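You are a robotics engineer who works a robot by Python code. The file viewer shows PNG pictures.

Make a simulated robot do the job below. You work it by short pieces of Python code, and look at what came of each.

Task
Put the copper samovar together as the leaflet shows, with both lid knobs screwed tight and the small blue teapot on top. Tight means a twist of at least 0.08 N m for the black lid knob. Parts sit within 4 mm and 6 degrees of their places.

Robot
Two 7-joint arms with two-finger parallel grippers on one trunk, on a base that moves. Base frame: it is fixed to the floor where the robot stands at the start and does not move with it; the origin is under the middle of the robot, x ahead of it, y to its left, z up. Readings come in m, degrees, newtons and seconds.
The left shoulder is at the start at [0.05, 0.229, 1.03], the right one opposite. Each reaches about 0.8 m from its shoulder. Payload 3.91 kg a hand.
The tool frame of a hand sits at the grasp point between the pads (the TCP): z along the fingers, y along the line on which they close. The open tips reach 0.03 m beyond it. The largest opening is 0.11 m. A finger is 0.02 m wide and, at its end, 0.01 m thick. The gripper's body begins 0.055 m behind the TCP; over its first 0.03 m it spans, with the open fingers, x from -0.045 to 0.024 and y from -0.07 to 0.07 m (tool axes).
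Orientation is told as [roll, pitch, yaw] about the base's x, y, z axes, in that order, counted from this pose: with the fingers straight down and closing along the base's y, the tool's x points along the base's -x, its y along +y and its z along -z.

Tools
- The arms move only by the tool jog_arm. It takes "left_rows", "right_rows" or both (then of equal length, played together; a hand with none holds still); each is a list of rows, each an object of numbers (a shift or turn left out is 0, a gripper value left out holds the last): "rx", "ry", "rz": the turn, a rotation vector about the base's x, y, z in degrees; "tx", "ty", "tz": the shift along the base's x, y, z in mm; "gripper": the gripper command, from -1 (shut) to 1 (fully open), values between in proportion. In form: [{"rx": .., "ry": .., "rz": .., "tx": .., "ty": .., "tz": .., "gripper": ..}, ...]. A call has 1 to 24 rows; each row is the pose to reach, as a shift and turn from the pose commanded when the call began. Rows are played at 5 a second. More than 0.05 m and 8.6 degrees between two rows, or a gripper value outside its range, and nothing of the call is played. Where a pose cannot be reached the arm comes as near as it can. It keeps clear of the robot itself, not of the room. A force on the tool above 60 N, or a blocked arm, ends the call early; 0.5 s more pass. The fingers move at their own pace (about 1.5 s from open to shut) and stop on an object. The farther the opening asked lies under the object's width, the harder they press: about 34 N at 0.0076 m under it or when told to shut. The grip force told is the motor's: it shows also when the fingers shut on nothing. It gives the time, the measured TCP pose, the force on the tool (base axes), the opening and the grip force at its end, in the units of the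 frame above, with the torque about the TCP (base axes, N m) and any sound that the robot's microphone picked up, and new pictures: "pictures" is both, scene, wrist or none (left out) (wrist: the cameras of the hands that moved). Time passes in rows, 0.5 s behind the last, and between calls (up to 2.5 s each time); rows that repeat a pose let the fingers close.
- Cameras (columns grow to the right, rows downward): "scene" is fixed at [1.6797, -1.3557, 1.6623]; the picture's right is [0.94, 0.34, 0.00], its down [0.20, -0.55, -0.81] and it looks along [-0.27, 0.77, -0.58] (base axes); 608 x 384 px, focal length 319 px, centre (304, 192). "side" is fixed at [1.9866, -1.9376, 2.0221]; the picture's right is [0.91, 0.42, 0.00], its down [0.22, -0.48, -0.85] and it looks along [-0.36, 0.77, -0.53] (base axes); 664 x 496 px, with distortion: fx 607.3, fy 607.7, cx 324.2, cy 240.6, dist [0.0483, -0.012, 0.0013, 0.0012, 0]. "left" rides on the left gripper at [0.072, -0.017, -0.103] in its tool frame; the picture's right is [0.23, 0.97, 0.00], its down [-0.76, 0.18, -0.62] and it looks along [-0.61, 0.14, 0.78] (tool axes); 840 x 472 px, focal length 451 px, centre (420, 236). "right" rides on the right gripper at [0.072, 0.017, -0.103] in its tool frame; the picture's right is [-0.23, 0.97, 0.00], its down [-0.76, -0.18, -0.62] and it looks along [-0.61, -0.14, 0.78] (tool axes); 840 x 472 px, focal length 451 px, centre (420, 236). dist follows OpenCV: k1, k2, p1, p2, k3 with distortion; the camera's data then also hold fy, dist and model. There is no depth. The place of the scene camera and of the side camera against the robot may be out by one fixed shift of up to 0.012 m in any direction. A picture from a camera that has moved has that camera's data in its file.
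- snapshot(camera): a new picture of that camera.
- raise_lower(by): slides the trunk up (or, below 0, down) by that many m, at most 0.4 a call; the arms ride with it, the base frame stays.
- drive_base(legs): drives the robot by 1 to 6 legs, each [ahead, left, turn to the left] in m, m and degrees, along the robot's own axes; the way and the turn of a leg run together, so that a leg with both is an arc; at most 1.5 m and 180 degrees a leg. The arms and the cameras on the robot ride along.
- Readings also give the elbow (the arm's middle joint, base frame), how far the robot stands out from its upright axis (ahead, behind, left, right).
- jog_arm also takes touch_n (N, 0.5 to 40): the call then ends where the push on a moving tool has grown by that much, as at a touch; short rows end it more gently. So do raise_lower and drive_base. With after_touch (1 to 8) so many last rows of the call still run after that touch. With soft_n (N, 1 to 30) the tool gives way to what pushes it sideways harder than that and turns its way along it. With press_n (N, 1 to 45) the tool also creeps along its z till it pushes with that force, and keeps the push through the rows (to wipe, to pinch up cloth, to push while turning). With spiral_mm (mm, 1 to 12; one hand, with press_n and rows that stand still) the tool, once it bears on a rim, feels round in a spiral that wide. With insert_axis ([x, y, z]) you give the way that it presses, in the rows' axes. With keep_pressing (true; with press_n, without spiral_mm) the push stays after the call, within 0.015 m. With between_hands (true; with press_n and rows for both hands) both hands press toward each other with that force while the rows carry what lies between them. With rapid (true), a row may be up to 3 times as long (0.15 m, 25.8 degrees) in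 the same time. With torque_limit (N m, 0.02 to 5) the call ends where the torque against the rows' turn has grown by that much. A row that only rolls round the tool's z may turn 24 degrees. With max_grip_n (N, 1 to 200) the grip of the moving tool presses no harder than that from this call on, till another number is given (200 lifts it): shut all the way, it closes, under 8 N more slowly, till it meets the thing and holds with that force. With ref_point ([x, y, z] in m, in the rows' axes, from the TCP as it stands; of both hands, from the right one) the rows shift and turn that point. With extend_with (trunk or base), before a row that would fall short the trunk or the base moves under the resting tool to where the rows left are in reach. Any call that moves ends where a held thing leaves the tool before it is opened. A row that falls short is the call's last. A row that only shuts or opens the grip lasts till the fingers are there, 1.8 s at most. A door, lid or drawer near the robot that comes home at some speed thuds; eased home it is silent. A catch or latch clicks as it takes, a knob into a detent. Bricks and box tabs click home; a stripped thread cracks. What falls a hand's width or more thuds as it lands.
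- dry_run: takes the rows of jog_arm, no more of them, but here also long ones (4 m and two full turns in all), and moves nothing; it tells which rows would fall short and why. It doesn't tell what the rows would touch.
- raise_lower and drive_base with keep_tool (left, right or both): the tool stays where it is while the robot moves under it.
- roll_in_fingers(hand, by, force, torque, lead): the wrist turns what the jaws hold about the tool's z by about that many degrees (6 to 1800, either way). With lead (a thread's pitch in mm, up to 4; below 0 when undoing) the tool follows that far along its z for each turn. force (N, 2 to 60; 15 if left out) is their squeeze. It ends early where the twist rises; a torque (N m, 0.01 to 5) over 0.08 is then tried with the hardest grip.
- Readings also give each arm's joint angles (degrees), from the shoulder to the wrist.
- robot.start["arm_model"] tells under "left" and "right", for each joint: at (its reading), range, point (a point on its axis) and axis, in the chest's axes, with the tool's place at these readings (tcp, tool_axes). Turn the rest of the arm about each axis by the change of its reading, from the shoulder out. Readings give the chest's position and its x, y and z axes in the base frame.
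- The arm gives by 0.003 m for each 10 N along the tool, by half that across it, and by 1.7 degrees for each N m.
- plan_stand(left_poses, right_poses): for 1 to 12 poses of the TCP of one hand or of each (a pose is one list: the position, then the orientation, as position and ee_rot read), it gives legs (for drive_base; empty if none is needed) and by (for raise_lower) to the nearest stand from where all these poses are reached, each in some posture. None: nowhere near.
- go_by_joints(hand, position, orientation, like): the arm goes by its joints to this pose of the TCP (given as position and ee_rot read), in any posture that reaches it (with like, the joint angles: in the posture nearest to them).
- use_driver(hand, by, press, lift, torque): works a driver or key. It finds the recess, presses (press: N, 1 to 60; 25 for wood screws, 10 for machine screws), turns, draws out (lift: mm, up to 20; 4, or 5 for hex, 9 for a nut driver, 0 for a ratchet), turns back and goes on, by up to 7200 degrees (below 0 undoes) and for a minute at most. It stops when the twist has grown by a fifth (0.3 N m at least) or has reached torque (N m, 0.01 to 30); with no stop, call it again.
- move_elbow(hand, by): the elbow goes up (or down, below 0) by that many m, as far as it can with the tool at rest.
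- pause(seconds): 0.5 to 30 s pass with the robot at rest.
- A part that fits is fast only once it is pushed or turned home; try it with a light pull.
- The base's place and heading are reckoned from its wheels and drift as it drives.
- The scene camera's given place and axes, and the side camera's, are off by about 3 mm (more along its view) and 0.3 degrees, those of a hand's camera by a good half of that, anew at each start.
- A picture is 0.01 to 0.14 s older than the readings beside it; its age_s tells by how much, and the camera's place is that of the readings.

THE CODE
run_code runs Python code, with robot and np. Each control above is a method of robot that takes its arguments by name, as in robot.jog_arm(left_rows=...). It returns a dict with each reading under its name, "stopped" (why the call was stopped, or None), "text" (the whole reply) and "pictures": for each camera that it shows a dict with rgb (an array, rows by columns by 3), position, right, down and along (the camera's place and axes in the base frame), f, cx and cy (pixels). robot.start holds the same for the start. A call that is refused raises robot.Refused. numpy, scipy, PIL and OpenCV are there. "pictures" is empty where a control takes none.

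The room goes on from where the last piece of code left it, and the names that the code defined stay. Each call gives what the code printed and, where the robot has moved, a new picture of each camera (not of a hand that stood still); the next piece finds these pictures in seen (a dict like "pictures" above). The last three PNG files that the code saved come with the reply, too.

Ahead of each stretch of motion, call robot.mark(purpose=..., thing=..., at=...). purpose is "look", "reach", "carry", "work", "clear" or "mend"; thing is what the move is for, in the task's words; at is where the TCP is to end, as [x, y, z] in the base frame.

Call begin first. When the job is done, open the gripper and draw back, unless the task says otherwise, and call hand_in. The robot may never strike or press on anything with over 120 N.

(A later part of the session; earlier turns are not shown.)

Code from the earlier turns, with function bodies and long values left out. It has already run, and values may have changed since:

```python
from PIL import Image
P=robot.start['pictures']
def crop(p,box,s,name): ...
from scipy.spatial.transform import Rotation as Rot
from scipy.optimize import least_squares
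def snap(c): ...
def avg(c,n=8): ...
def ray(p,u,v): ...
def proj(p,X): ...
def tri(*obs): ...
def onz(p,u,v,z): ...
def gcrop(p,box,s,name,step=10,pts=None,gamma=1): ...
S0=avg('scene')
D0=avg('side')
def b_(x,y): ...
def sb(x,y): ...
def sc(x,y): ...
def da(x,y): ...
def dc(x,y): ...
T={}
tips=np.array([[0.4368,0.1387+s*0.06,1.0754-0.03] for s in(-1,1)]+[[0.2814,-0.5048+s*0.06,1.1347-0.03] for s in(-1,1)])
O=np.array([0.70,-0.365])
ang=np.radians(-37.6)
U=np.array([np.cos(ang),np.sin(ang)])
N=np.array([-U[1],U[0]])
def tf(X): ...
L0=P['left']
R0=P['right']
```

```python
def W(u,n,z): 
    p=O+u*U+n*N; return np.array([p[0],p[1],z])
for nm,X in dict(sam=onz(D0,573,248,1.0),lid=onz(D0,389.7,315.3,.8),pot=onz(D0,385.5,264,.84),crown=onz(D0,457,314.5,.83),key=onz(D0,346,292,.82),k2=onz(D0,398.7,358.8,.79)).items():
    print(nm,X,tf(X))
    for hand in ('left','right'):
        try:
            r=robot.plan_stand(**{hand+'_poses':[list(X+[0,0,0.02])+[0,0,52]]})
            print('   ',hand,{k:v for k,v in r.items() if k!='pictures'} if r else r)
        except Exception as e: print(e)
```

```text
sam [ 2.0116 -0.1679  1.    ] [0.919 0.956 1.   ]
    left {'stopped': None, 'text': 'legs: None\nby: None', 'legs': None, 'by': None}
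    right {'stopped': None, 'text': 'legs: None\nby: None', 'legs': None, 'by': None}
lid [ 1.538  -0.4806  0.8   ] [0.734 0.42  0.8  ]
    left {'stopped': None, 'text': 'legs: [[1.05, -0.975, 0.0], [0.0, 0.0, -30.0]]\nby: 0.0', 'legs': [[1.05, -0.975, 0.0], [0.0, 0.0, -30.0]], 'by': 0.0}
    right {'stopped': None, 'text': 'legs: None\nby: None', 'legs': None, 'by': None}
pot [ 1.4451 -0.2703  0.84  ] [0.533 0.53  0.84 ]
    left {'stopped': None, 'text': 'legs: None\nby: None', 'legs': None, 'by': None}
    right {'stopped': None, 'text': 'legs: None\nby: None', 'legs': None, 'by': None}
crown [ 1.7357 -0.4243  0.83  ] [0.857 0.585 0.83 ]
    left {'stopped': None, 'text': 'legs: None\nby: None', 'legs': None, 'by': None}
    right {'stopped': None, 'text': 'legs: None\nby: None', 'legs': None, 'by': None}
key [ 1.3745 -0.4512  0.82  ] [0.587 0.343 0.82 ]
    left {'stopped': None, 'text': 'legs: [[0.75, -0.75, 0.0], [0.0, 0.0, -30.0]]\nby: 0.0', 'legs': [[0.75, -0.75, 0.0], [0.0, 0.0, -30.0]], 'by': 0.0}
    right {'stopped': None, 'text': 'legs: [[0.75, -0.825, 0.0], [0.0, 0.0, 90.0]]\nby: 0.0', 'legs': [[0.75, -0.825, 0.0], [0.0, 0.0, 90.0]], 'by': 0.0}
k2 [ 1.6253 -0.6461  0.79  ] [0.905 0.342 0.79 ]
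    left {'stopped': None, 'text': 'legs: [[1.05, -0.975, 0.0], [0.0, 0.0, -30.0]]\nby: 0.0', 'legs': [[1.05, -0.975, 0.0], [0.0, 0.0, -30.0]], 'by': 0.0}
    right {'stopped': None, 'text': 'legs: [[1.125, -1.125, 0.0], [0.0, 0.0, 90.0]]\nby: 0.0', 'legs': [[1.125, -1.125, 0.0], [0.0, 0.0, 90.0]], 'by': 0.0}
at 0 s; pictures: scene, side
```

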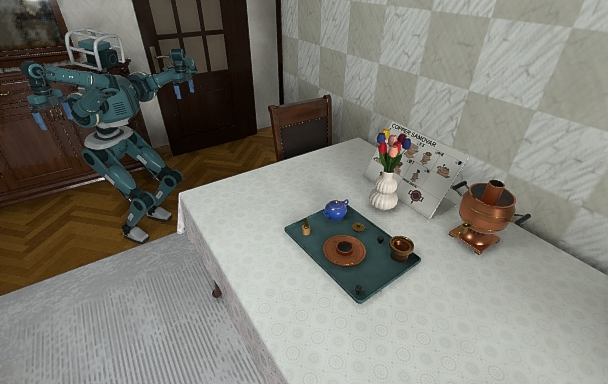

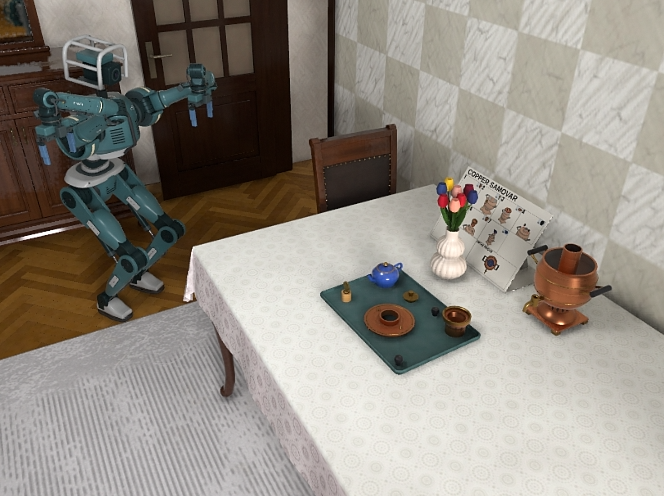

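```python
def ps(hand,poses):
    r=robot.plan_stand(**{hand+'_poses':[list(map(float,p)) for p in poses]})
    if r['legs'] is None: return None
    x=y=h=0
    for a,l,t in r['legs']:
        x+=a*np.cos(np.radians(h))-l*np.sin(np.radians(h)); y+=a*np.sin(np.radians(h))+l*np.cos(np.radians(h)); h+=t
    return r['legs'],r['by'],tf(np.array([x,y,0]))[:2],h
for u,n in [(0.9,0.1),(1.3,0.1),(1.6,0.1),(2.0,0.1),(1.5,0.6),(1.8,0.6),(1.3,0.9),(0.2,0.5),(0.9,0.45),(0.9,0.55)]:
    print((u,n),[ps(h,[list(W(u,n,0.9))+[0,0,52]]) for h in ('left','right')])
print()
for pitch in (-30,-60,-90):
  for u,n,z in [(0.93,0.93,1.0),(0.93,0.8,0.9),(0.86,0.585,0.83),(0.53,0.53,0.83)]:
    print(pitch,(u,n),[ps(h,[list(W(u,n,z))+[0,pitch,52]]) for h in ('left','right')])
```

```text
(0.9, 0.1) [([[0.9, -0.975, 0.0], [0.0, 0.0, -15.0]], 0.0, array([ 0.531, -0.361]), -15.0), ([[0.825, -0.825, 0.0], [0.0, 0.0, 60.0]], 0.0, array([ 0.38 , -0.288]), 60.0)]
(1.3, 0.1) [([[1.2, -1.125, 0.0], [0.0, 0.0, -30.0]], 0.0, array([ 0.86 , -0.297]), -30.0), ([[1.125, -1.05, 0.0], [0.0, 0.0, 60.0]], 0.0, array([ 0.755, -0.283]), 60.0)]
(1.6, 0.1) [None, None]
(2.0, 0.1) [None, None]
(1.5, 0.6) [None, None]
(1.8, 0.6) [None, None]
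(1.3, 0.9) [None, None]
(0.2, 0.5) [([[0.6, 0.0, 0.0], [0.0, 0.0, -30.0]], 0.0, array([-0.302,  0.228]), -30.0), ([[0.6, 0.0, 0.0], [0.0, 0.0, 15.0]], 0.0, array([-0.302,  0.228]), 15.0)]
(0.9, 0.45) [([[1.125, -1.05, 0.0], [0.0, 0.0, -30.0]], 0.0, array([ 0.755, -0.283]), -30.0), None]
(0.9, 0.55) [None, None]

-30 (0.93, 0.93) [None, None]
-30 (0.93, 0.8) [None, None]
-30 (0.86, 0.585) [([[1.125, -1.05, 0.0], [0.0, 0.0, -30.0]], 0.0, array([ 0.755, -0.283]), -30.0), None]
-30 (0.53, 0.53) [([[0.825, -0.825, 0.0], [0.0, 0.0, -30.0]], 0.0, array([ 0.38 , -0.288]), -30.0), ([[0.675, 0.0, 0.0], [0.0, 0.0, 60.0]], 0.0, array([-0.243,  0.274]), 60.0)]
-60 (0.93, 0.93) [None, None]
-60 (0.93, 0.8) [None, None]
-60 (0.86, 0.585) [([[1.05, -0.975, 0.0], [0.0, 0.0, -30.0]], -0.1, array([ 0.649, -0.27 ]), -30.0), None]
-60 (0.53, 0.53) [([[0.75, -0.75, 0.0], [0.0, 0.0, -30.0]], 0.0, array([ 0.275, -0.275]), -30.0), ([[0.675, 0.0, 0.0], [0.0, 0.0, 60.0]], -0.1, array([-0.243,  0.274]), 60.0)]
-90 (0.93, 0.93) [None, None]
-90 (0.93, 0.8) [None, None]
-90 (0.86, 0.585) [([[1.05, -0.975, 0.0], [0.0, 0.0, -30.0]], -0.1, array([ 0.649, -0.27 ]), -30.0), ([[1.125, -1.125, 0.0], [0.0, 0.0, 90.0]], -0.2, array([ 0.8  , -0.343]), 90.0)]
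-90 (0.53, 0.53) [([[0.75, -0.75, 0.0], [0.0, 0.0, -30.0]], 0.0, array([ 0.275, -0.275]), -30.0), ([[0.675, 0.0, 0.0], [0.0, 0.0, 60.0]], -0.2, array([-0.243,  0.274]), 60.0)]
at 0 s; pictures: scene, side
```

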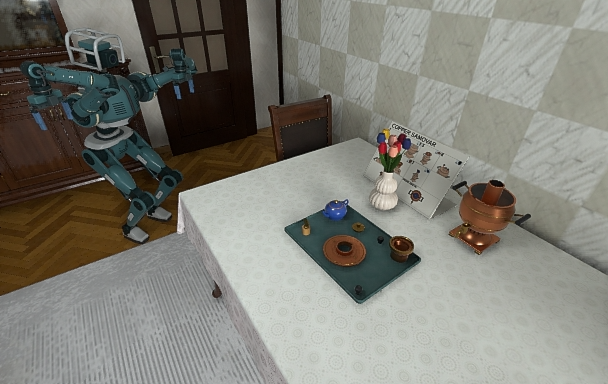

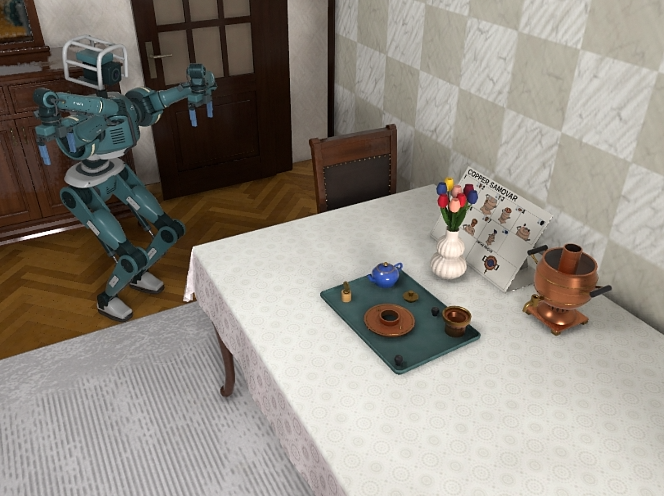

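```python
R0m=np.diag([-1.,1,-1])
def e2R(e): return Rot.from_euler('xyz',e,degrees=True).as_matrix()@R0m
def R2e(R): return Rot.from_matrix(R@R0m).as_euler('xyz',degrees=True)
def Rz(a): return Rot.from_euler('z',a,degrees=True).as_matrix()
def Rv(v): return Rot.from_rotvec(v,degrees=True).as_matrix()
AM=robot.start['arm_model']
def fk(h,q,allp=False):
    m=AM[h]; R=np.eye(3); t=np.zeros(3); pts=[];axs=[]
    for i in range(7):
        a=np.array(m['axis'][i]);a=a/np.linalg.norm(a);p=np.array(m['point'][i])
        pts.append(R@p+t);axs.append(R@a)
        Ri=Rv(a*(q[i]-m['at'][i])); t=R@(p-Ri@p)+t; R=R@Ri
    TA=Rot.from_matrix(np.array(m['tool_axes']).T).as_matrix()
    out=(R@np.array(m['tcp'])+t,R@TA)
    return out+(np.array(pts),np.array(axs)) if allp else out
def ik(h,p,R,q0,w=0.0005):
    rg=np.array(AM[h]['range']);q0=np.clip(q0,rg[:,0]+2.01,rg[:,1]-2.01)
    def f(q):
        a,b=fk(h,q); return np.r_[(a-p)*100,Rot.from_matrix(b@R.T).as_rotvec()*20,w*(q-q0)]
    s=least_squares(f,q0,bounds=(rg[:,0]+2,rg[:,1]-2),max_nfev=60); a,b=fk(h,s.x)
    return s.x,np.linalg.norm(a-p),np.degrees(Rot.from_matrix(b@R.T).magnitude())
last=robot.start
def upd(r):
    global last; last=r; return r
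def pose(h): return np.array(last[h+'_position']),e2R(last[h+'_ee_rot'])
def show(r=None,h=('left','right')):
    r=r or last
    if isinstance(h,str): h=(h,)
    print('t',r.get('time_s'),'stopped:',r['stopped'],'| base',r['robot x, y, heading'],'chest z',r['chest position'][2])
    for k in h: print(' ',k,r[k+'_position'],r[k+'_ee_rot'],'F',r[k+'_force'],'M',r[k+'_moment'],'w',r[k+'_grip_width'],r[k+'_grasp_force'],'q',r[k+'_joint angles'])
    ex={k:v for k,v in r.items() if k not in robot.start}
    if ex: print('  extra',ex)
for h in ('left','right'):
    q=np.array(AM[h]['at']);a,b,pts,axs=fk(h,q,True);print(a,pts)
    q=np.array([0,0,0,2,0,0,0.]);a,b,pts,axs=fk(h,q,True);print('zero',a,b,pts,axs)
for n,q in dict(f1=(R0,22,335,0),f2=(R0,2,200,0),f3=(R0,35,390,0),f4=(R0,838,8,0),f5=(R0,715,138,0)).items():
    X=onz(*q);print(n,X,tf(X))
```

```text
[0.4355 0.1396 0.0447] [[0.05   0.1646 0.    ]
 [0.05   0.229  0.    ]
 [0.1242 0.2778 0.0277]
 [0.3048 0.3753 0.1009]
 [0.3573 0.307  0.1478]
 [0.435  0.1396 0.2347]
 [0.4351 0.1396 0.1797]]
zero [ 0.0673  0.2291 -0.8004] [[-0.9994 -0.0001  0.0351]
 [-0.0001  1.      0.0001]
 [-0.0351  0.0001 -0.9994]] [[ 0.05    0.1646  0.    ]
 [ 0.05    0.229   0.    ]
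 [ 0.05    0.229  -0.093 ]
 [ 0.07    0.229  -0.31  ]
 [ 0.0534  0.229  -0.4067]
 [ 0.0605  0.229  -0.6105]
 [ 0.0625  0.2291 -0.6655]] [[ 0.     -1.      0.    ]
 [ 1.      0.      0.0001]
 [-0.0001 -0.      1.    ]
 [ 0.     -1.     -0.    ]
 [-0.035  -0.0001  0.9994]
 [ 0.0001 -1.     -0.0001]
 [-0.0351 -0.0001  0.9994]]
[ 0.2813 -0.5054  0.1046] [[ 0.05   -0.1646  0.    ]
 [ 0.05   -0.229   0.    ]
 [ 0.13   -0.2256  0.0474]
 [ 0.3128 -0.2357  0.1655]
 [ 0.3145 -0.3211  0.2136]
 [ 0.2813 -0.5054  0.2946]
 [ 0.2813 -0.5054  0.2396]]
zero [ 0.0672 -0.229  -0.8004] [[-0.9994  0.0002  0.035 ]
 [ 0.0002  1.     -0.0001]
 [-0.035  -0.0001 -0.9994]] [[ 0.05   -0.1646  0.    ]
 [ 0.05   -0.229   0.    ]
 [ 0.05   -0.229  -0.0931]
 [ 0.07   -0.2291 -0.31  ]
 [ 0.0534 -0.229  -0.4066]
 [ 0.0605 -0.229  -0.6105]
 [ 0.0624 -0.229  -0.6655]] [[ 0.     -1.      0.    ]
 [-1.      0.     -0.    ]
 [ 0.     -0.0001 -1.    ]
 [-0.0001 -1.      0.0001]
 [ 0.0349 -0.     -0.9994]
 [-0.     -1.      0.0001]
 [ 0.035  -0.0001 -0.9994]]
f1 [ 1.3134 -2.4888  0.    ] [ 1.782 -1.308  0.   ]
f2 [ 0.7104 -2.0238  0.    ] [ 1.02  -1.308  0.   ]
f3 [ 1.6781 -2.7431  0.    ] [ 2.226 -1.287  0.   ]
f4 [0.6989 0.4733 0.    ] [-0.512  0.663  0.   ]
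f5 [1.0076 0.2338 0.    ] [-0.122  0.662  0.   ]
at 0 s; pictures: none, as the robot has not moved
```

```python
HU=-37.6
def base(): return np.array(last['robot x, y, heading'])
def legs_to(wps):
    x,y,h=base(); L=[]
    for (X,H) in wps:
        d=Rz(-h)[:2,:2]@(np.array(X[:2])-[x,y]); th=(H-h+180)%360-180; t=np.radians(th)
        v=Rz(-th/2)[:2,:2]@d*((t/2)/np.sin(t/2) if abs(t)>1e-6 else 1)
        L.append([float(v[0]),float(v[1]),float(th)]); x,y,h=X[0],X[1],H
    return L
def chest(): return np.array(last['chest position']),np.array(last['chest axes']).T
def path(p0,R0_,wps,step=0.04,astep=7.5,ease=True):
    # wps: list of (p,R); returns poses along the polyline, evenly paced
    pts=[(np.array(p0),R0_)]+[(np.array(p),R) for p,R in wps]; c=[0]
    for (a,A),(b,B) in zip(pts,pts[1:]):
        c.append(c[-1]+max(np.linalg.norm(b-a)/step,np.degrees(Rot.from_matrix(B@A.T).magnitude())/astep,1e-6))
    n=max(1,int(np.ceil(c[-1]-1e-6))); out=[]
    for s in np.linspace(0,c[-1],n+1)[1:]:
        i=min(max(np.searchsorted(c,s)-1,0),len(pts)-2); t=(s-c[i])/(c[i+1]-c[i]); (a,A),(b,B)=pts[i],pts[i+1]
        out.append((a+(b-a)*t,Rot.from_rotvec(Rot.from_matrix(B@A.T).as_rotvec()*t).as_matrix()@A))
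    return out
def torows(p0,R0_,poses,grip=None):
    rows=[]
    for i,(p,R) in enumerate(poses):
        d=(p-p0)*1000; rv=Rot.from_matrix(R@R0_.T).as_rotvec(degrees=True)
        row=dict(tx=float(d[0]),ty=float(d[1]),tz=float(d[2]),rx=float(rv[0]),ry=float(rv[1]),rz=float(rv[2]))
        if grip is not None: row['gripper']=float(grip)
        rows.append(row)
    return rows
def TR(yaw,pitch=0,roll=0): return e2R([roll,pitch,yaw+HU])   # yaw counted from the table's long edge
robot.mark(purpose='look',thing='leaflet',at=list(map(float,W(0.30,0.36,1.10))))
L=legs_to([(W(-0.35,-0.38,0),HU),(W(0.05,-0.36,0),HU)]);print(L)
upd(robot.drive_base(legs=L));show()
print(tf(np.r_[base()[:2],0]))
p,R=pose('left')
rows=torows(p,R,path(p,R,[(W(0.30,0.36,1.10),TR(70,-45))],step=0.045,astep=8))
print(len(rows),robot.dry_run(left_rows=rows)['text'])
```

```text
[[0.33339834020516695, -0.3745013059542956, -37.599999999999994], [0.4, 0.020000000000000094, 0.0]]
t 6.2 stopped: None | base [0.5195, -0.688, -38.4] chest z 1.0292
  left [0.9491, -0.852, 1.074] [0.0, 0.0, -38.5] F [0.0, 0.9, 0.7] M [-0.01, 0.0, 0.01] w 0.1101 0.2 q [110.5, 31.6, -74.6, 90.0, -70.9, 115.2, -115.0]
  right [0.4276, -1.2614, 1.1344] [0.0, -0.1, -38.4] F [-0.3, 0.4, -0.1] M [-0.04, 0.02, -0.04] w 0.11 0.1 q [120.6, -2.1, 64.9, 88.3, 57.1, 113.4, 79.8]
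[ 0.054 -0.366  0.   ]
14 left hand would fall short: row 7, 8, 9, 10, 11, 12, 13, 14 (row 7: joint 1, 6 at its end (1 is at the shoulder); short by 0.008 m and 1.0 degrees; another posture of the arm reaches the last pose; with extend_with the robot looks for a place from which the rows are in reach)
at 6 s; pictures: scene, right, left, side
```

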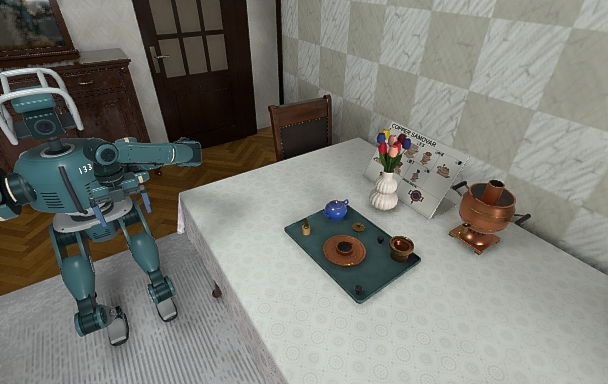

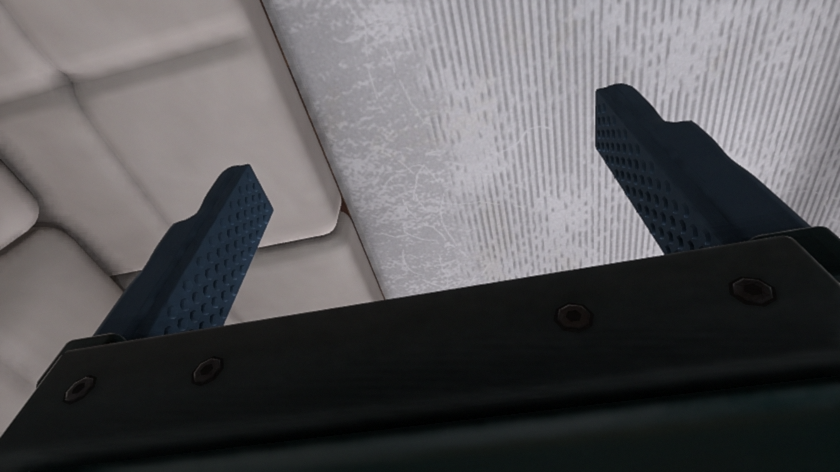

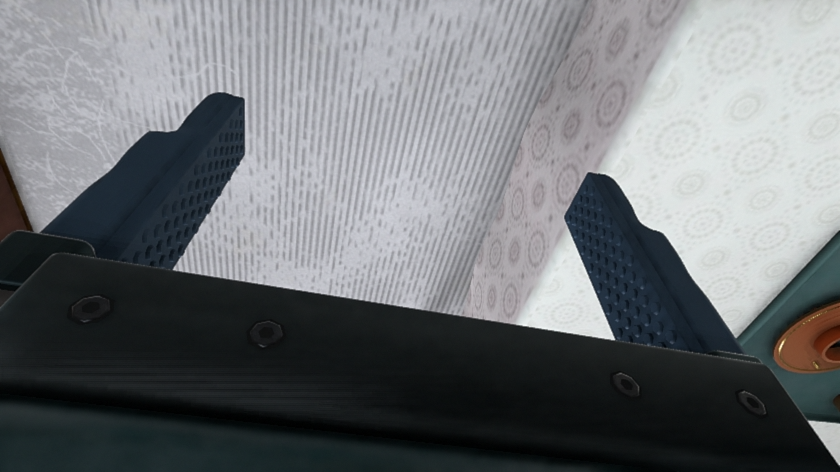

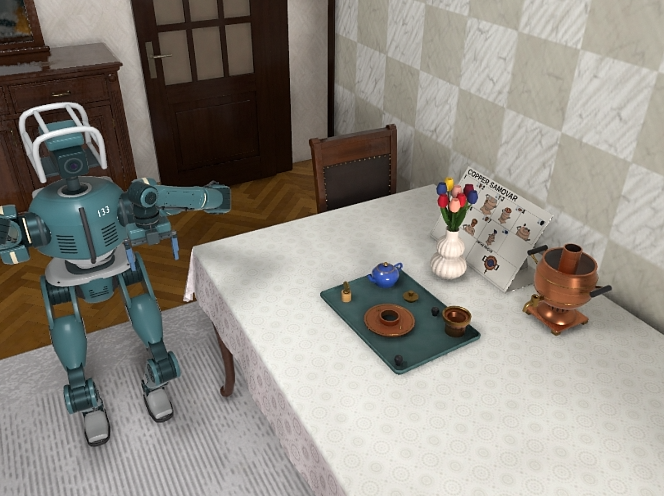

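```python
def tochest(p,R,b=None,cz=None):
    if b is None: c,C=chest()
    else: c=np.array([b[0],b[1],cz]);C=Rz(b[2])
    return C.T@(p-c),C.T@R
rng=np.random.default_rng(0)
def sols(h,p,R,n=25):
    rg=np.array(AM[h]['range']);out=[]
    for i in range(n):
        q,e,a=ik(h,p,R,rng.uniform(rg[:,0],rg[:,1]))
        if e<0.001 and a<0.5: out.append(q)
    return out
def margin(h,q):
    rg=np.array(AM[h]['range']); return np.min(np.minimum(q-rg[:,0],rg[:,1]-q))
for nm,(p,R) in dict(look=tochest(W(0.30,0.36,1.10),TR(70,-45)),down=(np.array([0.15,0.75,-0.2]),e2R([0,0,90]))).items():
    print(nm,p)
    for q in sorted(sols('left',p,R,40),key=lambda q:q[0]): print('  ',np.round(q),round(margin('left',q)),fk('left',q,True)[2][3])
Rr=seen['right']
for q in [(262,0,.42),(340,200,.42),(385,298,0.3),(262,0,0),(385,298,0)]: print(q,tf(onz(Rr,*q)))
Ll=seen['left']
for q in [(695,0,.765),(520,325,.765),(835,345,.8),(0,170,0),(30,230,0)]: print(q,tf(onz(Ll,*q)))
```

```text
look [0.2327 0.7302 0.0708]
   [ -63.   77.  112.   93.   46. -106.   35.] 3 [-0.0011  0.5349 -0.018 ]
   [ -40.   78.   95.   93. -140.  109. -149.] 6 [ 0.0188  0.5362 -0.0338]
   [ -39.   78.   94.   93.   40. -110.   31.] 5 [ 0.0204  0.5363 -0.035 ]
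   [ -13.   77.   74.   93.   33. -113.   26.] 2 [ 0.0447  0.5355 -0.0501]
   [ -12.   77.   74.   93.   33. -113.   26.] 2 [ 0.0447  0.5355 -0.0501]
   [ -12.   77.   74.   93. -147.  113. -154.] 2 [ 0.0447  0.5355 -0.05  ]
   [ -12.   77.   74.   93. -147.  113. -154.] 2 [ 0.0447  0.5355 -0.05  ]
   [  27.  145.  -48.   93.  -76.   49. -130.] 2 [-0.0481  0.4189  0.2254]
   [  27.  145.  -48.   93.  -76.   49. -130.] 2 [-0.0481  0.4189  0.2254]
   [ 27. 145. -48.  93. 104. -49.  50.] 2 [-0.0482  0.4189  0.2254]
   [ 50. 127. -40.  93.  80. -74.  51.] 20 [-0.0757  0.4836  0.1261]
   [  52.  126.  -40.   93. -102.   76. -130.] 21 [-0.0748  0.4886  0.1164]
   [ 63. 119. -40.  93.  70. -85.  48.] 28 [-0.0657  0.5069  0.0768]
   [  74.  113.  -43.   93. -117.   92. -135.] 23 [-0.0512  0.5193  0.0443]
   [  80.   39.   45.   93.  -45. -106.  -32.] 9 [ 0.2822  0.4338 -0.0249]
   [ 90. 108. -50.  93.  56. -99.  41.] 16 [-0.0303  0.5288  0.0129]
   [ 97.  27.  54.  93. -65. -91. -43.] 24 [0.3159 0.3834 0.0444]
   [  99.  106.  -55.   93.   52. -102.   39.] 13 [-0.0201  0.5316  0.0008]
   [104.  23.  59.  93. 108.  84. 134.] 31 [0.3187 0.3638 0.0782]
   [106.  21.  60.  93. -74. -81. -47.] 34 [0.3183 0.3587 0.0878]
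   [129.  13.  77.  93.  85.  58. 131.] 36 [0.28   0.3172 0.1893]
   [129.  13.  77.  93. -95. -58. -49.] 36 [0.2795 0.317  0.19  ]
   [ 133.  102.  -80.   93.   42. -108.   32.] 7 [ 0.0127  0.536  -0.0293]
   [149.  11.  93.  93.  59.  38. 139.] 21 [0.2037 0.3077 0.2582]
   [153.  11.  96.  93.  52.  34. 143.] 17 [0.1862 0.3091 0.2675]
   [168.  14. 107.  93.  17.  26. 168.] 2 [0.1172 0.3232 0.2883]
   [168.  14. 107.  93.  17.  26. 168.] 2 [0.1172 0.3232 0.2883]
down [ 0.15  0.75 -0.2 ]
   [ -64.   67.   79.   67. -105.   98. -136.] 2 [-0.0419  0.5217 -0.0488]
   [-64.  67.  79.  67.  75. -98.  44.] 2 [-0.0419  0.5217 -0.0488]
   [-64. 132. -79.  67.  61.  71. 161.] 2 [0.2242 0.4731 0.0809]
   [-64.  67.  79.  67.  75. -98.  44.] 2 [-0.0419  0.5217 -0.0488]
   [-64. 132. -79.  67.  61.  71. 161.] 2 [0.2242 0.4731 0.0809]
   [ -64.   67.   79.   67. -105.   99. -136.] 2 [-0.0416  0.5217 -0.0495]
   [-46. 129. -75.  67.  39.  61. 170.] 2 [0.1844 0.4816 0.1211]
   [ -30.  126.  -72.   67. -162.  -56.    1.] 2 [0.1398 0.4905 0.1416]
   [ -30.  126.  -72.   67. -162.  -56.    1.] 2 [0.1398 0.4905 0.1416]
   [ -30.   63.   71.   67.   51. -112.   37.] 3 [-0.0066  0.5137 -0.1106]
   [ -27.   63.   71.   67.   48. -113.   36.] 2 [-0.0021  0.5128 -0.1151]
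   [ -27.   63.   71.   67.   48. -113.   36.] 2 [-0.0021  0.5128 -0.1151]
   [ -3. 121. -70.  67. 162. -56.  21.] 2 [0.0633 0.5052 0.1416]
   [  38.  115.  -75.   67.  -56.   68. -141.] 31 [-0.0137  0.519   0.0913]
   [  43.  114.  -77.   67.  -60.   70. -140.] 32 [-0.0205  0.5201  0.0823]
   [  52.   48.   79.   67.  -49. -113.  -14.] 2 [ 0.2035  0.4733 -0.115 ]
   [  52.   48.   79.   67.  -49. -113.  -14.] 2 [ 0.2035  0.4733 -0.115 ]
   [  62.  113.  -82.   67.  -73.   77. -137.] 34 [-0.0376  0.5228  0.0502]
   [ 62. 113. -83.  67. 107. -78.  43.] 34 [-0.038   0.5228  0.0491]
   [  65.   47.   83.   67.  -64. -105.  -19.] 10 [ 0.2299  0.4689 -0.0811]
   [  75.  112.  -87.   67.  -81.   82. -136.] 33 [-0.0447  0.5237  0.0263]
   [  79.  112.  -88.   67.  -83.   84. -135.] 31 [-0.046   0.5238  0.0193]
   [  79.  112.  -88.   67.  -83.   84. -135.] 31 [-0.046   0.5238  0.0193]
   [ 82.  46.  89.  67.  98.  94. 157.] 15 [ 0.2483  0.4664 -0.0288]
   [ 85.  46.  90.  67.  95.  92. 157.] 15 [ 0.2495  0.4664 -0.0189]
   [ 87.  46.  91.  67.  93.  91. 157.] 15 [ 0.25    0.4664 -0.0117]
   [ 90. 112. -92.  67.  91. -88.  45.] 27 [-0.048   0.5238 -0.0001]
   [ 92.  46.  93.  67.  87.  87. 157.] 15 [0.2497 0.4668 0.007 ]
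   [ 98. 112. -95.  67.  86. -91.  45.] 24 [-0.0477  0.5235 -0.016 ]
   [102.  47.  96.  67.  77.  80. 158.] 14 [0.2442 0.4685 0.038 ]
   [109.  47.  98.  67.  69.  75. 159.] 13 [0.2356 0.4706 0.0609]
   [ 111.  113.  -99.   67. -102.   97. -136.] 18 [-0.0441  0.5223 -0.0401]
   [ 120.  114. -102.   67.   73. -100.   43.] 15 [-0.0392  0.521  -0.0571]
   [ 132.   51.  105.   67. -138.  -62.  -11.] 26 [0.1895 0.4805 0.1175]
   [ 140.   52.  107.   67. -149.  -59.   -6.] 15 [0.1663 0.4852 0.1316]
   [ 162.   56.  110.   67.    2.   55. -170.] 2 [0.1048 0.4973 0.1466]
   [ 168.   57.  110.   67.   -6.   55. -166.] 2 [0.0882 0.5005 0.1461]
(262, 0, 0.42) [ 0.35  -1.147  0.42 ]
(340, 200, 0.42) [ 0.753 -1.16   0.42 ]
(385, 298, 0.3) [ 1.19  -1.196  0.3  ]
(262, 0, 0) [ 0.397 -1.296  0.   ]
(385, 298, 0) [ 1.488 -1.305  0.   ]
(695, 0, 0.765) [ 0.451 -0.012  0.765]
(520, 325, 0.765) [ 0.867 -0.012  0.765]
(835, 345, 0.8) [0.779 0.389 0.8  ]
(0, 170, 0) [ 1.358 -1.333  0.   ]
(30, 230, 0) [ 1.587 -1.317  0.   ]
at 6 s; pictures: none, as the robot has not moved
```

```python
X=W(0.30,0.49,1.10);Rl=TR(63,-41)
q,e,a=ik('left',*tochest(X,Rl),np.array([63,112,-50,70,-100,75,-135.]));print(q,e,a)
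robot.mark(purpose='look',thing='leaflet',at=list(map(float,X)))
upd(robot.go_by_joints(hand='left',position=list(map(float,X)),orientation=list(map(float,R2e(Rl))),like=list(map(float,q))));show()
L1=avg('left',4)
Image.fromarray(L1['rgb'][::-1,::-1]).crop((200,130,640,472)).resize((1320,1026),Image.BICUBIC).save('a.png')
```

```text
[  28.7764  111.5048  -18.6586   46.8505  -92.8032   71.1906 -167.1219] 1.7381415143125532e-06 0.0004674131927456363
t 9.8 stopped: None | base [0.5199, -0.6883, -38.4] chest z 1.0287
  left [1.2372, -0.1601, 1.1012] [-0.2, -41.0, 25.5] F [-0.2, 0.6, 0.6] M [0.0, -0.03, -0.01] w 0.1101 0.1 q [28.3, 112.1, -19.7, 46.8, -91.2, 70.4, -167.1]
  right [0.4279, -1.2615, 1.1345] [0.0, -0.1, -38.4] F [-0.4, -0.6, 0.8] M [-0.03, -0.02, 0.05] w 0.11 0.2 q [120.5, -2.0, 64.7, 88.3, 57.3, 113.6, 79.7]
at 10 s; pictures: scene, left, side, a.png
```

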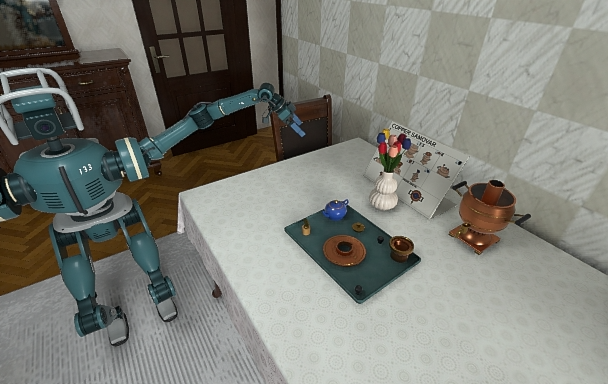

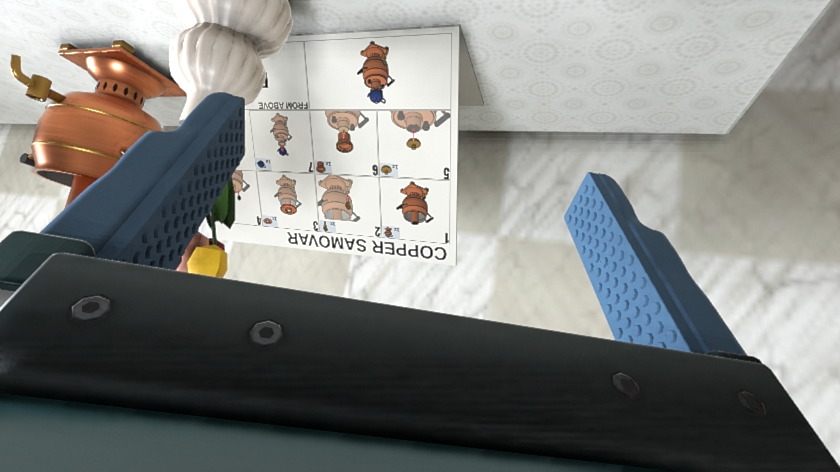

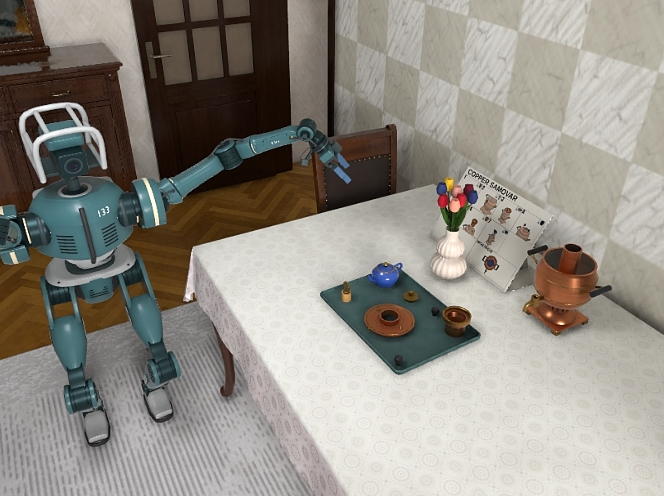

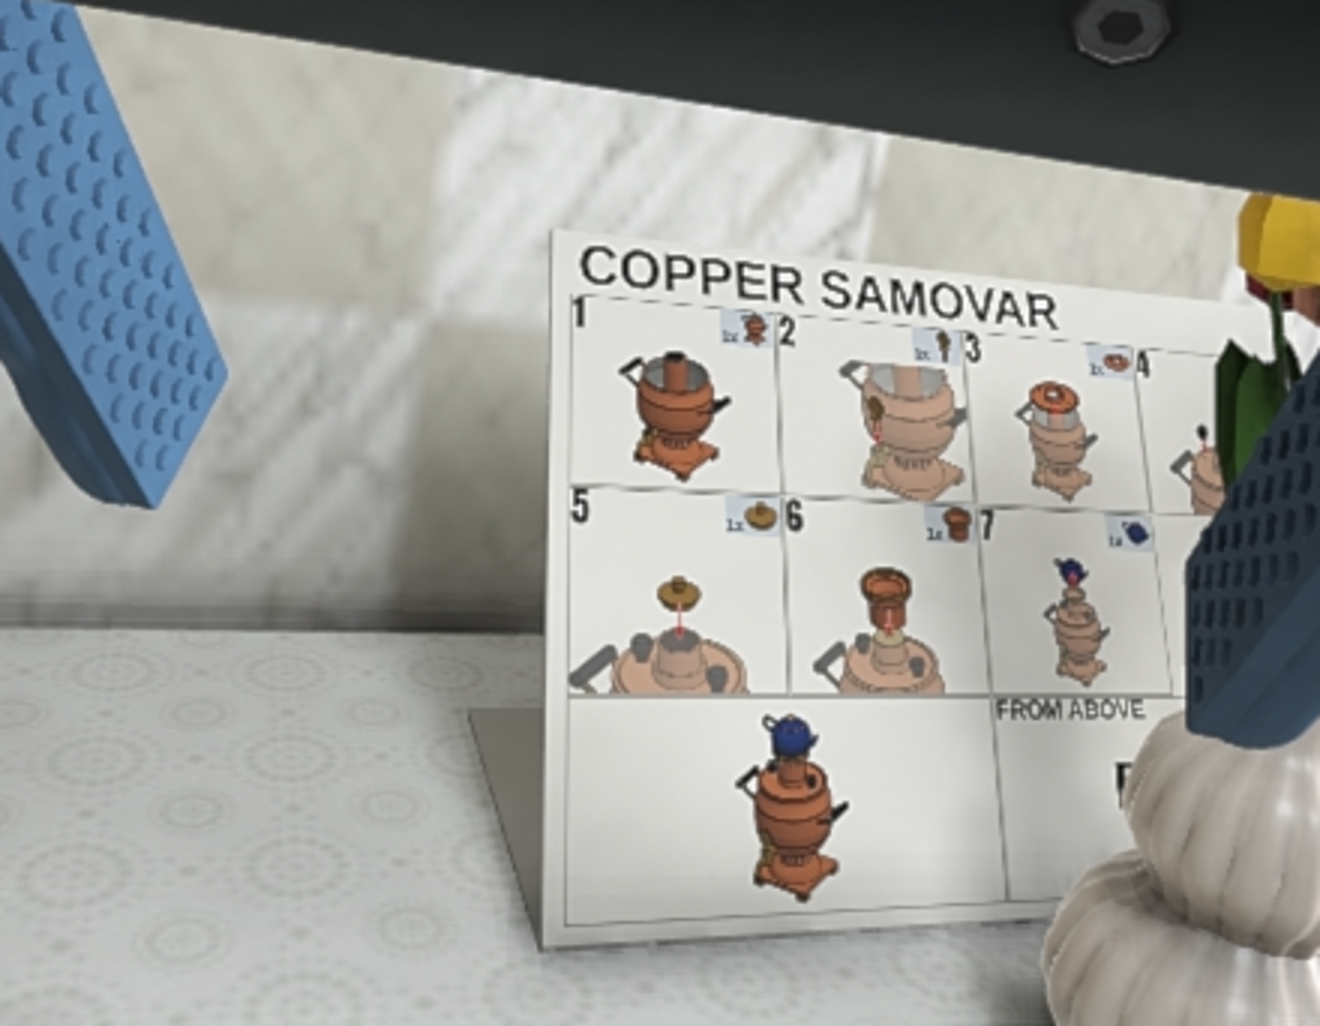

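```python
def flip(p): return p['rgb'][::-1,::-1].copy()
Image.fromarray(flip(L1)).crop((385,215,600,365)).resize((1290,900),Image.LANCZOS).save('a.png')
Image.fromarray(flip(L1)).crop((420,360,520,440)).resize((1000,800),Image.LANCZOS).save('b.png')
gcrop(L1,(0,0,300,220),4,'c.png',step=20)
for n,o in dict(leafTL=((L1,456,265),da(242,57),sc(252,67)),leafBL=((L1,459,26),da(52,405),sc(80,388)),FL=((L1,725,134),da(70,146),sc(50,166)),tul=((L1,207,275),da(146,118),sc(216,116)),
   tap=((L1,36,98),dc(228,600),sc(700,690)),spout=((L1,16,56),dc(130,728))).items():
    X,e=tri(*o);print(n,X,tf(X),e)
```

```text
leafTL [1.5981 0.1508 1.0505] [0.397 0.957 1.051] [array([2. , 4.9]), array([-1.7,  2.5]), array([ 1.3, -0.6])]
leafBL [1.5103 0.0343 0.7959] [0.398 0.811 0.796] [array([0.9, 3.2]), array([-2.2,  1.1]), array([ 1.3, -0.3])]
FL [1.4015 0.4495 0.7989] [0.059 1.073 0.799] [array([1.7, 2.5]), array([-2.2,  2.2]), array([ 1.6, -1. ])]
tul [ 1.5961 -0.142   1.1275] [0.574 0.723 1.127] [array([ 4.5, 15.4]), array([-2. ,  3.7]), array([1. , 0.7])]
tap [ 1.9388 -0.3565  0.9095] [0.976 0.763 0.909] [array([2.7, 5.1]), array([-1.9,  2.3]), array([ 0.6, -0.3])]
spout [ 1.9192 -0.3849  0.8694] [0.978 0.728 0.869] [array([3.5, 6.9]), array([-1.8,  2.4])]
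at 10 s; pictures: a.png, b.png, c.png
```

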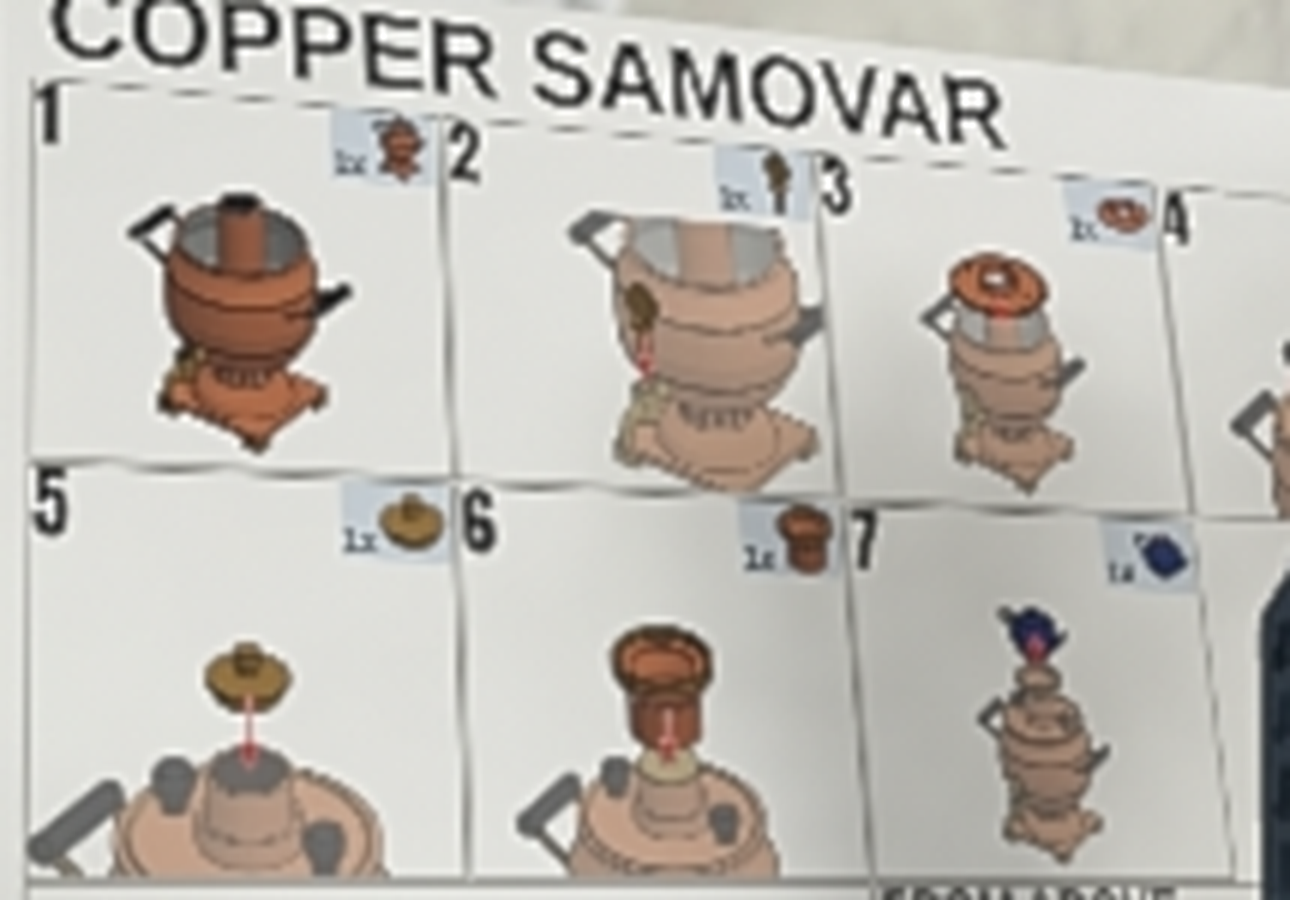

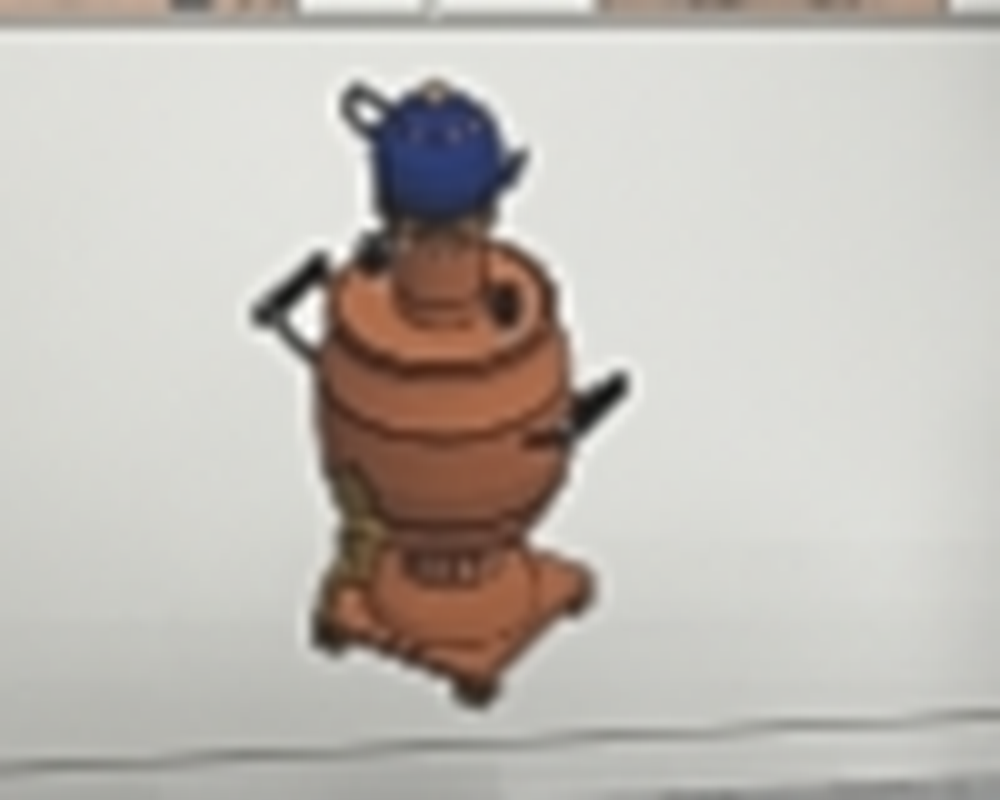

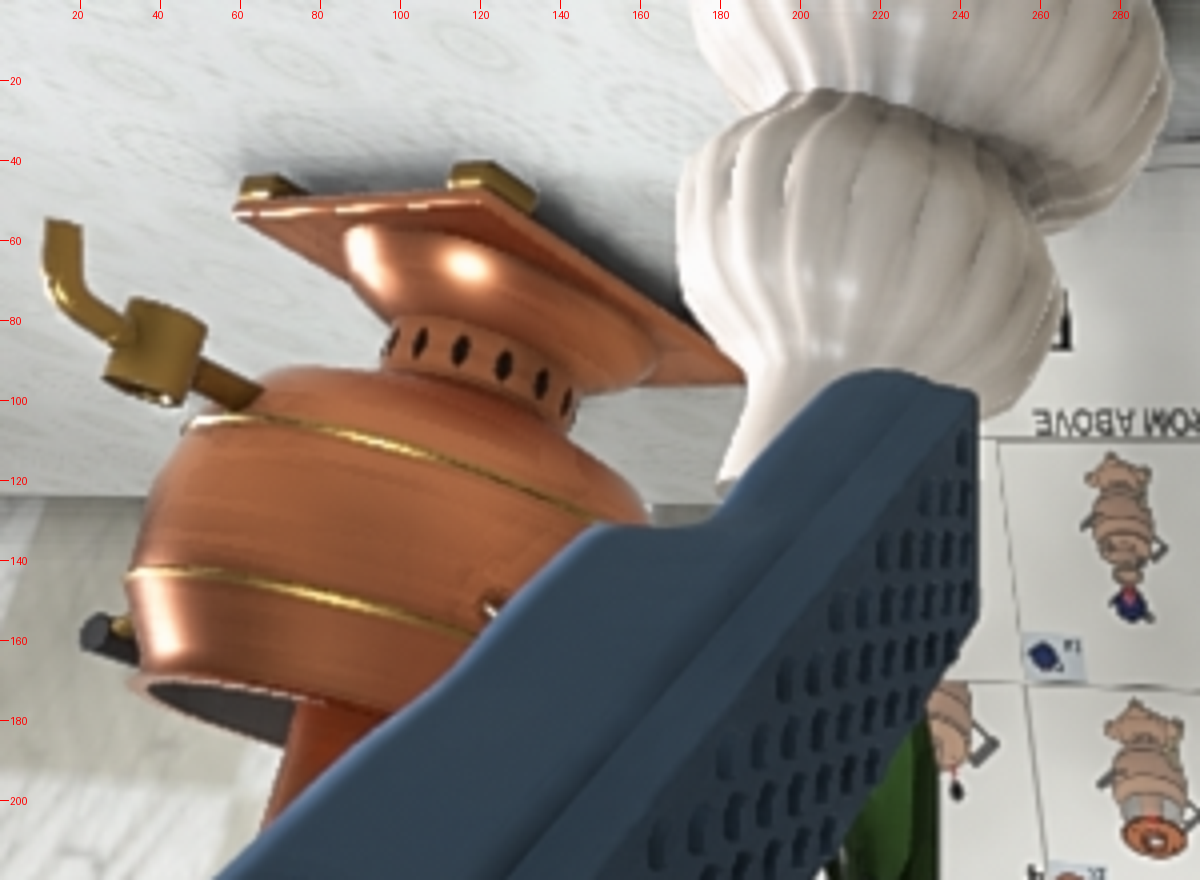

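```python
for q in [(0,124),(30,124),(170,126),(500,131),(725,134),(835,0),(0,0),(0,60)]: print(q,tf(onz(L1,*q,.797)))
for q in [(D0,664,496),(D0,657,330),(S0,608,384),(S0,608,274),(D0,347.7,496),(D0,193,246.6),(S0,179.5,193),(S0,288,384)]: print(q[1:],tf(onz(*q,.797)))
print(tf(L1['position']))
gcrop(L1,(0,90,200,240),6,'c.png',step=20,gamma=1.5)
```

```text
(0, 124) [1.646 1.061 0.797]
(30, 124) [1.53  1.059 0.797]
(170, 126) [1.089 1.062 0.797]
(500, 131) [0.385 1.068 0.797]
(725, 134) [0.062 1.069 0.797]
(835, 0) [0.057 0.801 0.797]
(0, 0) [0.998 0.696 0.797]
(0, 60) [1.211 0.816 0.797]
(664, 496) [1.55  0.622 0.797]
(657, 330) [1.16  1.106 0.797]
(608, 384) [1.483 0.663 0.797]
(608, 274) [1.334 1.084 0.797]
(347.7, 496) [ 1.23  -0.012  0.797]
(193, 246.6) [ 0.049 -0.012  0.797]
(179.5, 193) [ 0.056 -0.022  0.797]
(288, 384) [ 1.044 -0.018  0.797]
[0.26  0.375 1.13 ]
at 10 s; pictures: c.png
```

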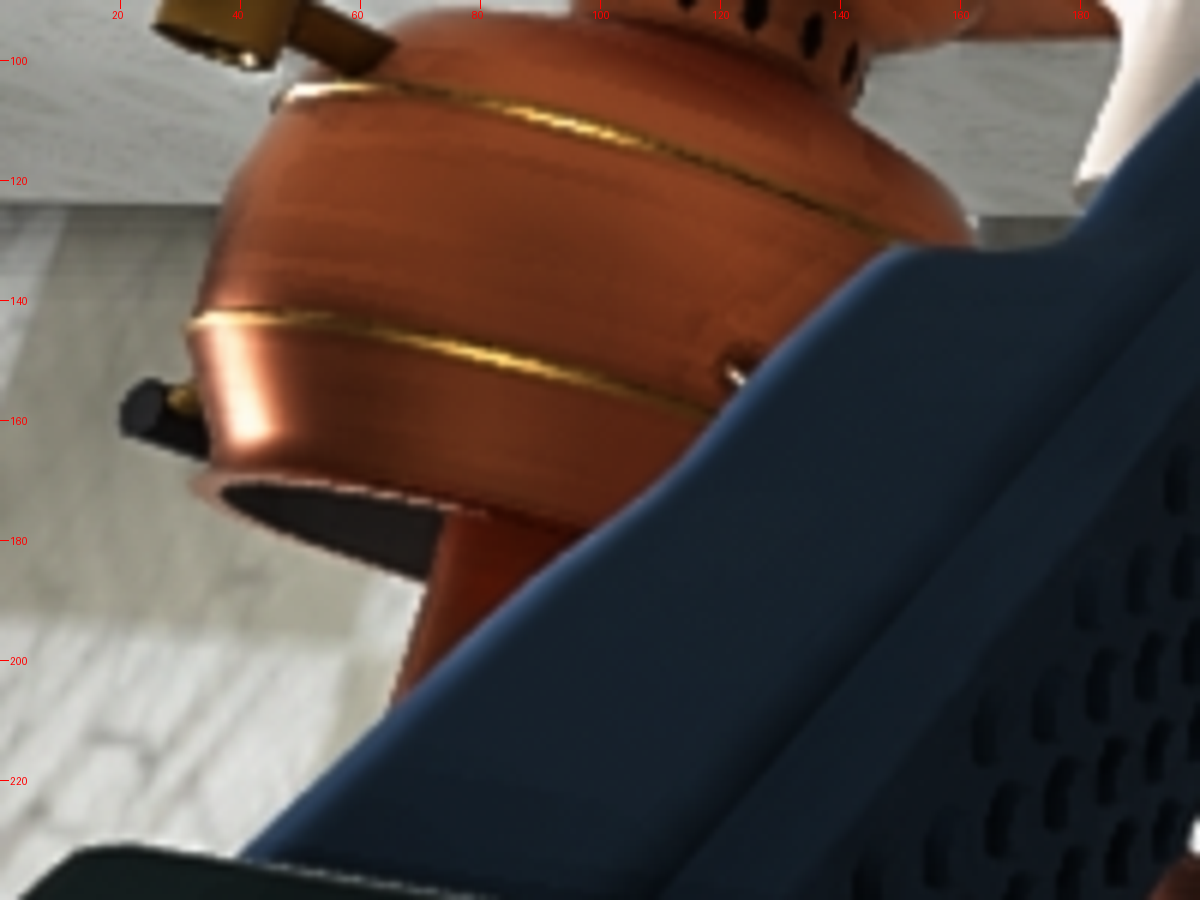

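```python
S1=avg('scene',4);D1=avg('side',4)
c,C=chest()
pts=[c+C@np.array([0,y,z-c[2]]) for y in (-0.2,0,0.2,0.25) for z in (0.5,0.6,0.7,0.8,0.9)]
gcrop(D1,(0,170,260,460),3.6,'a.png',step=20,pts=proj(D1,np.array(pts)),gamma=.7)
gcrop(S1,(0,130,240,360),4.5,'b.png',step=20,pts=proj(S1,np.array(pts)),gamma=.7)
for n in (0.70,0.72,0.74,0.76):
  for pit in (80,90):
    Rt=TR(90,-pit)@Rz(180)
    print(n,pit,ps('left',[list(W(0.976,n,0.895))+list(R2e(Rt))]))
```

```text
0.7 80 None
solution.py:74: UserWarning: Gimbal lock detected. Setting third angle to zero since it is not possible to uniquely determine all angles.
0.7 90 None
0.72 80 None
0.72 90 None
0.74 80 None
0.74 90 None
0.76 80 None
0.76 90 None
at 10 s; pictures: scene, side, a.png, b.png
```

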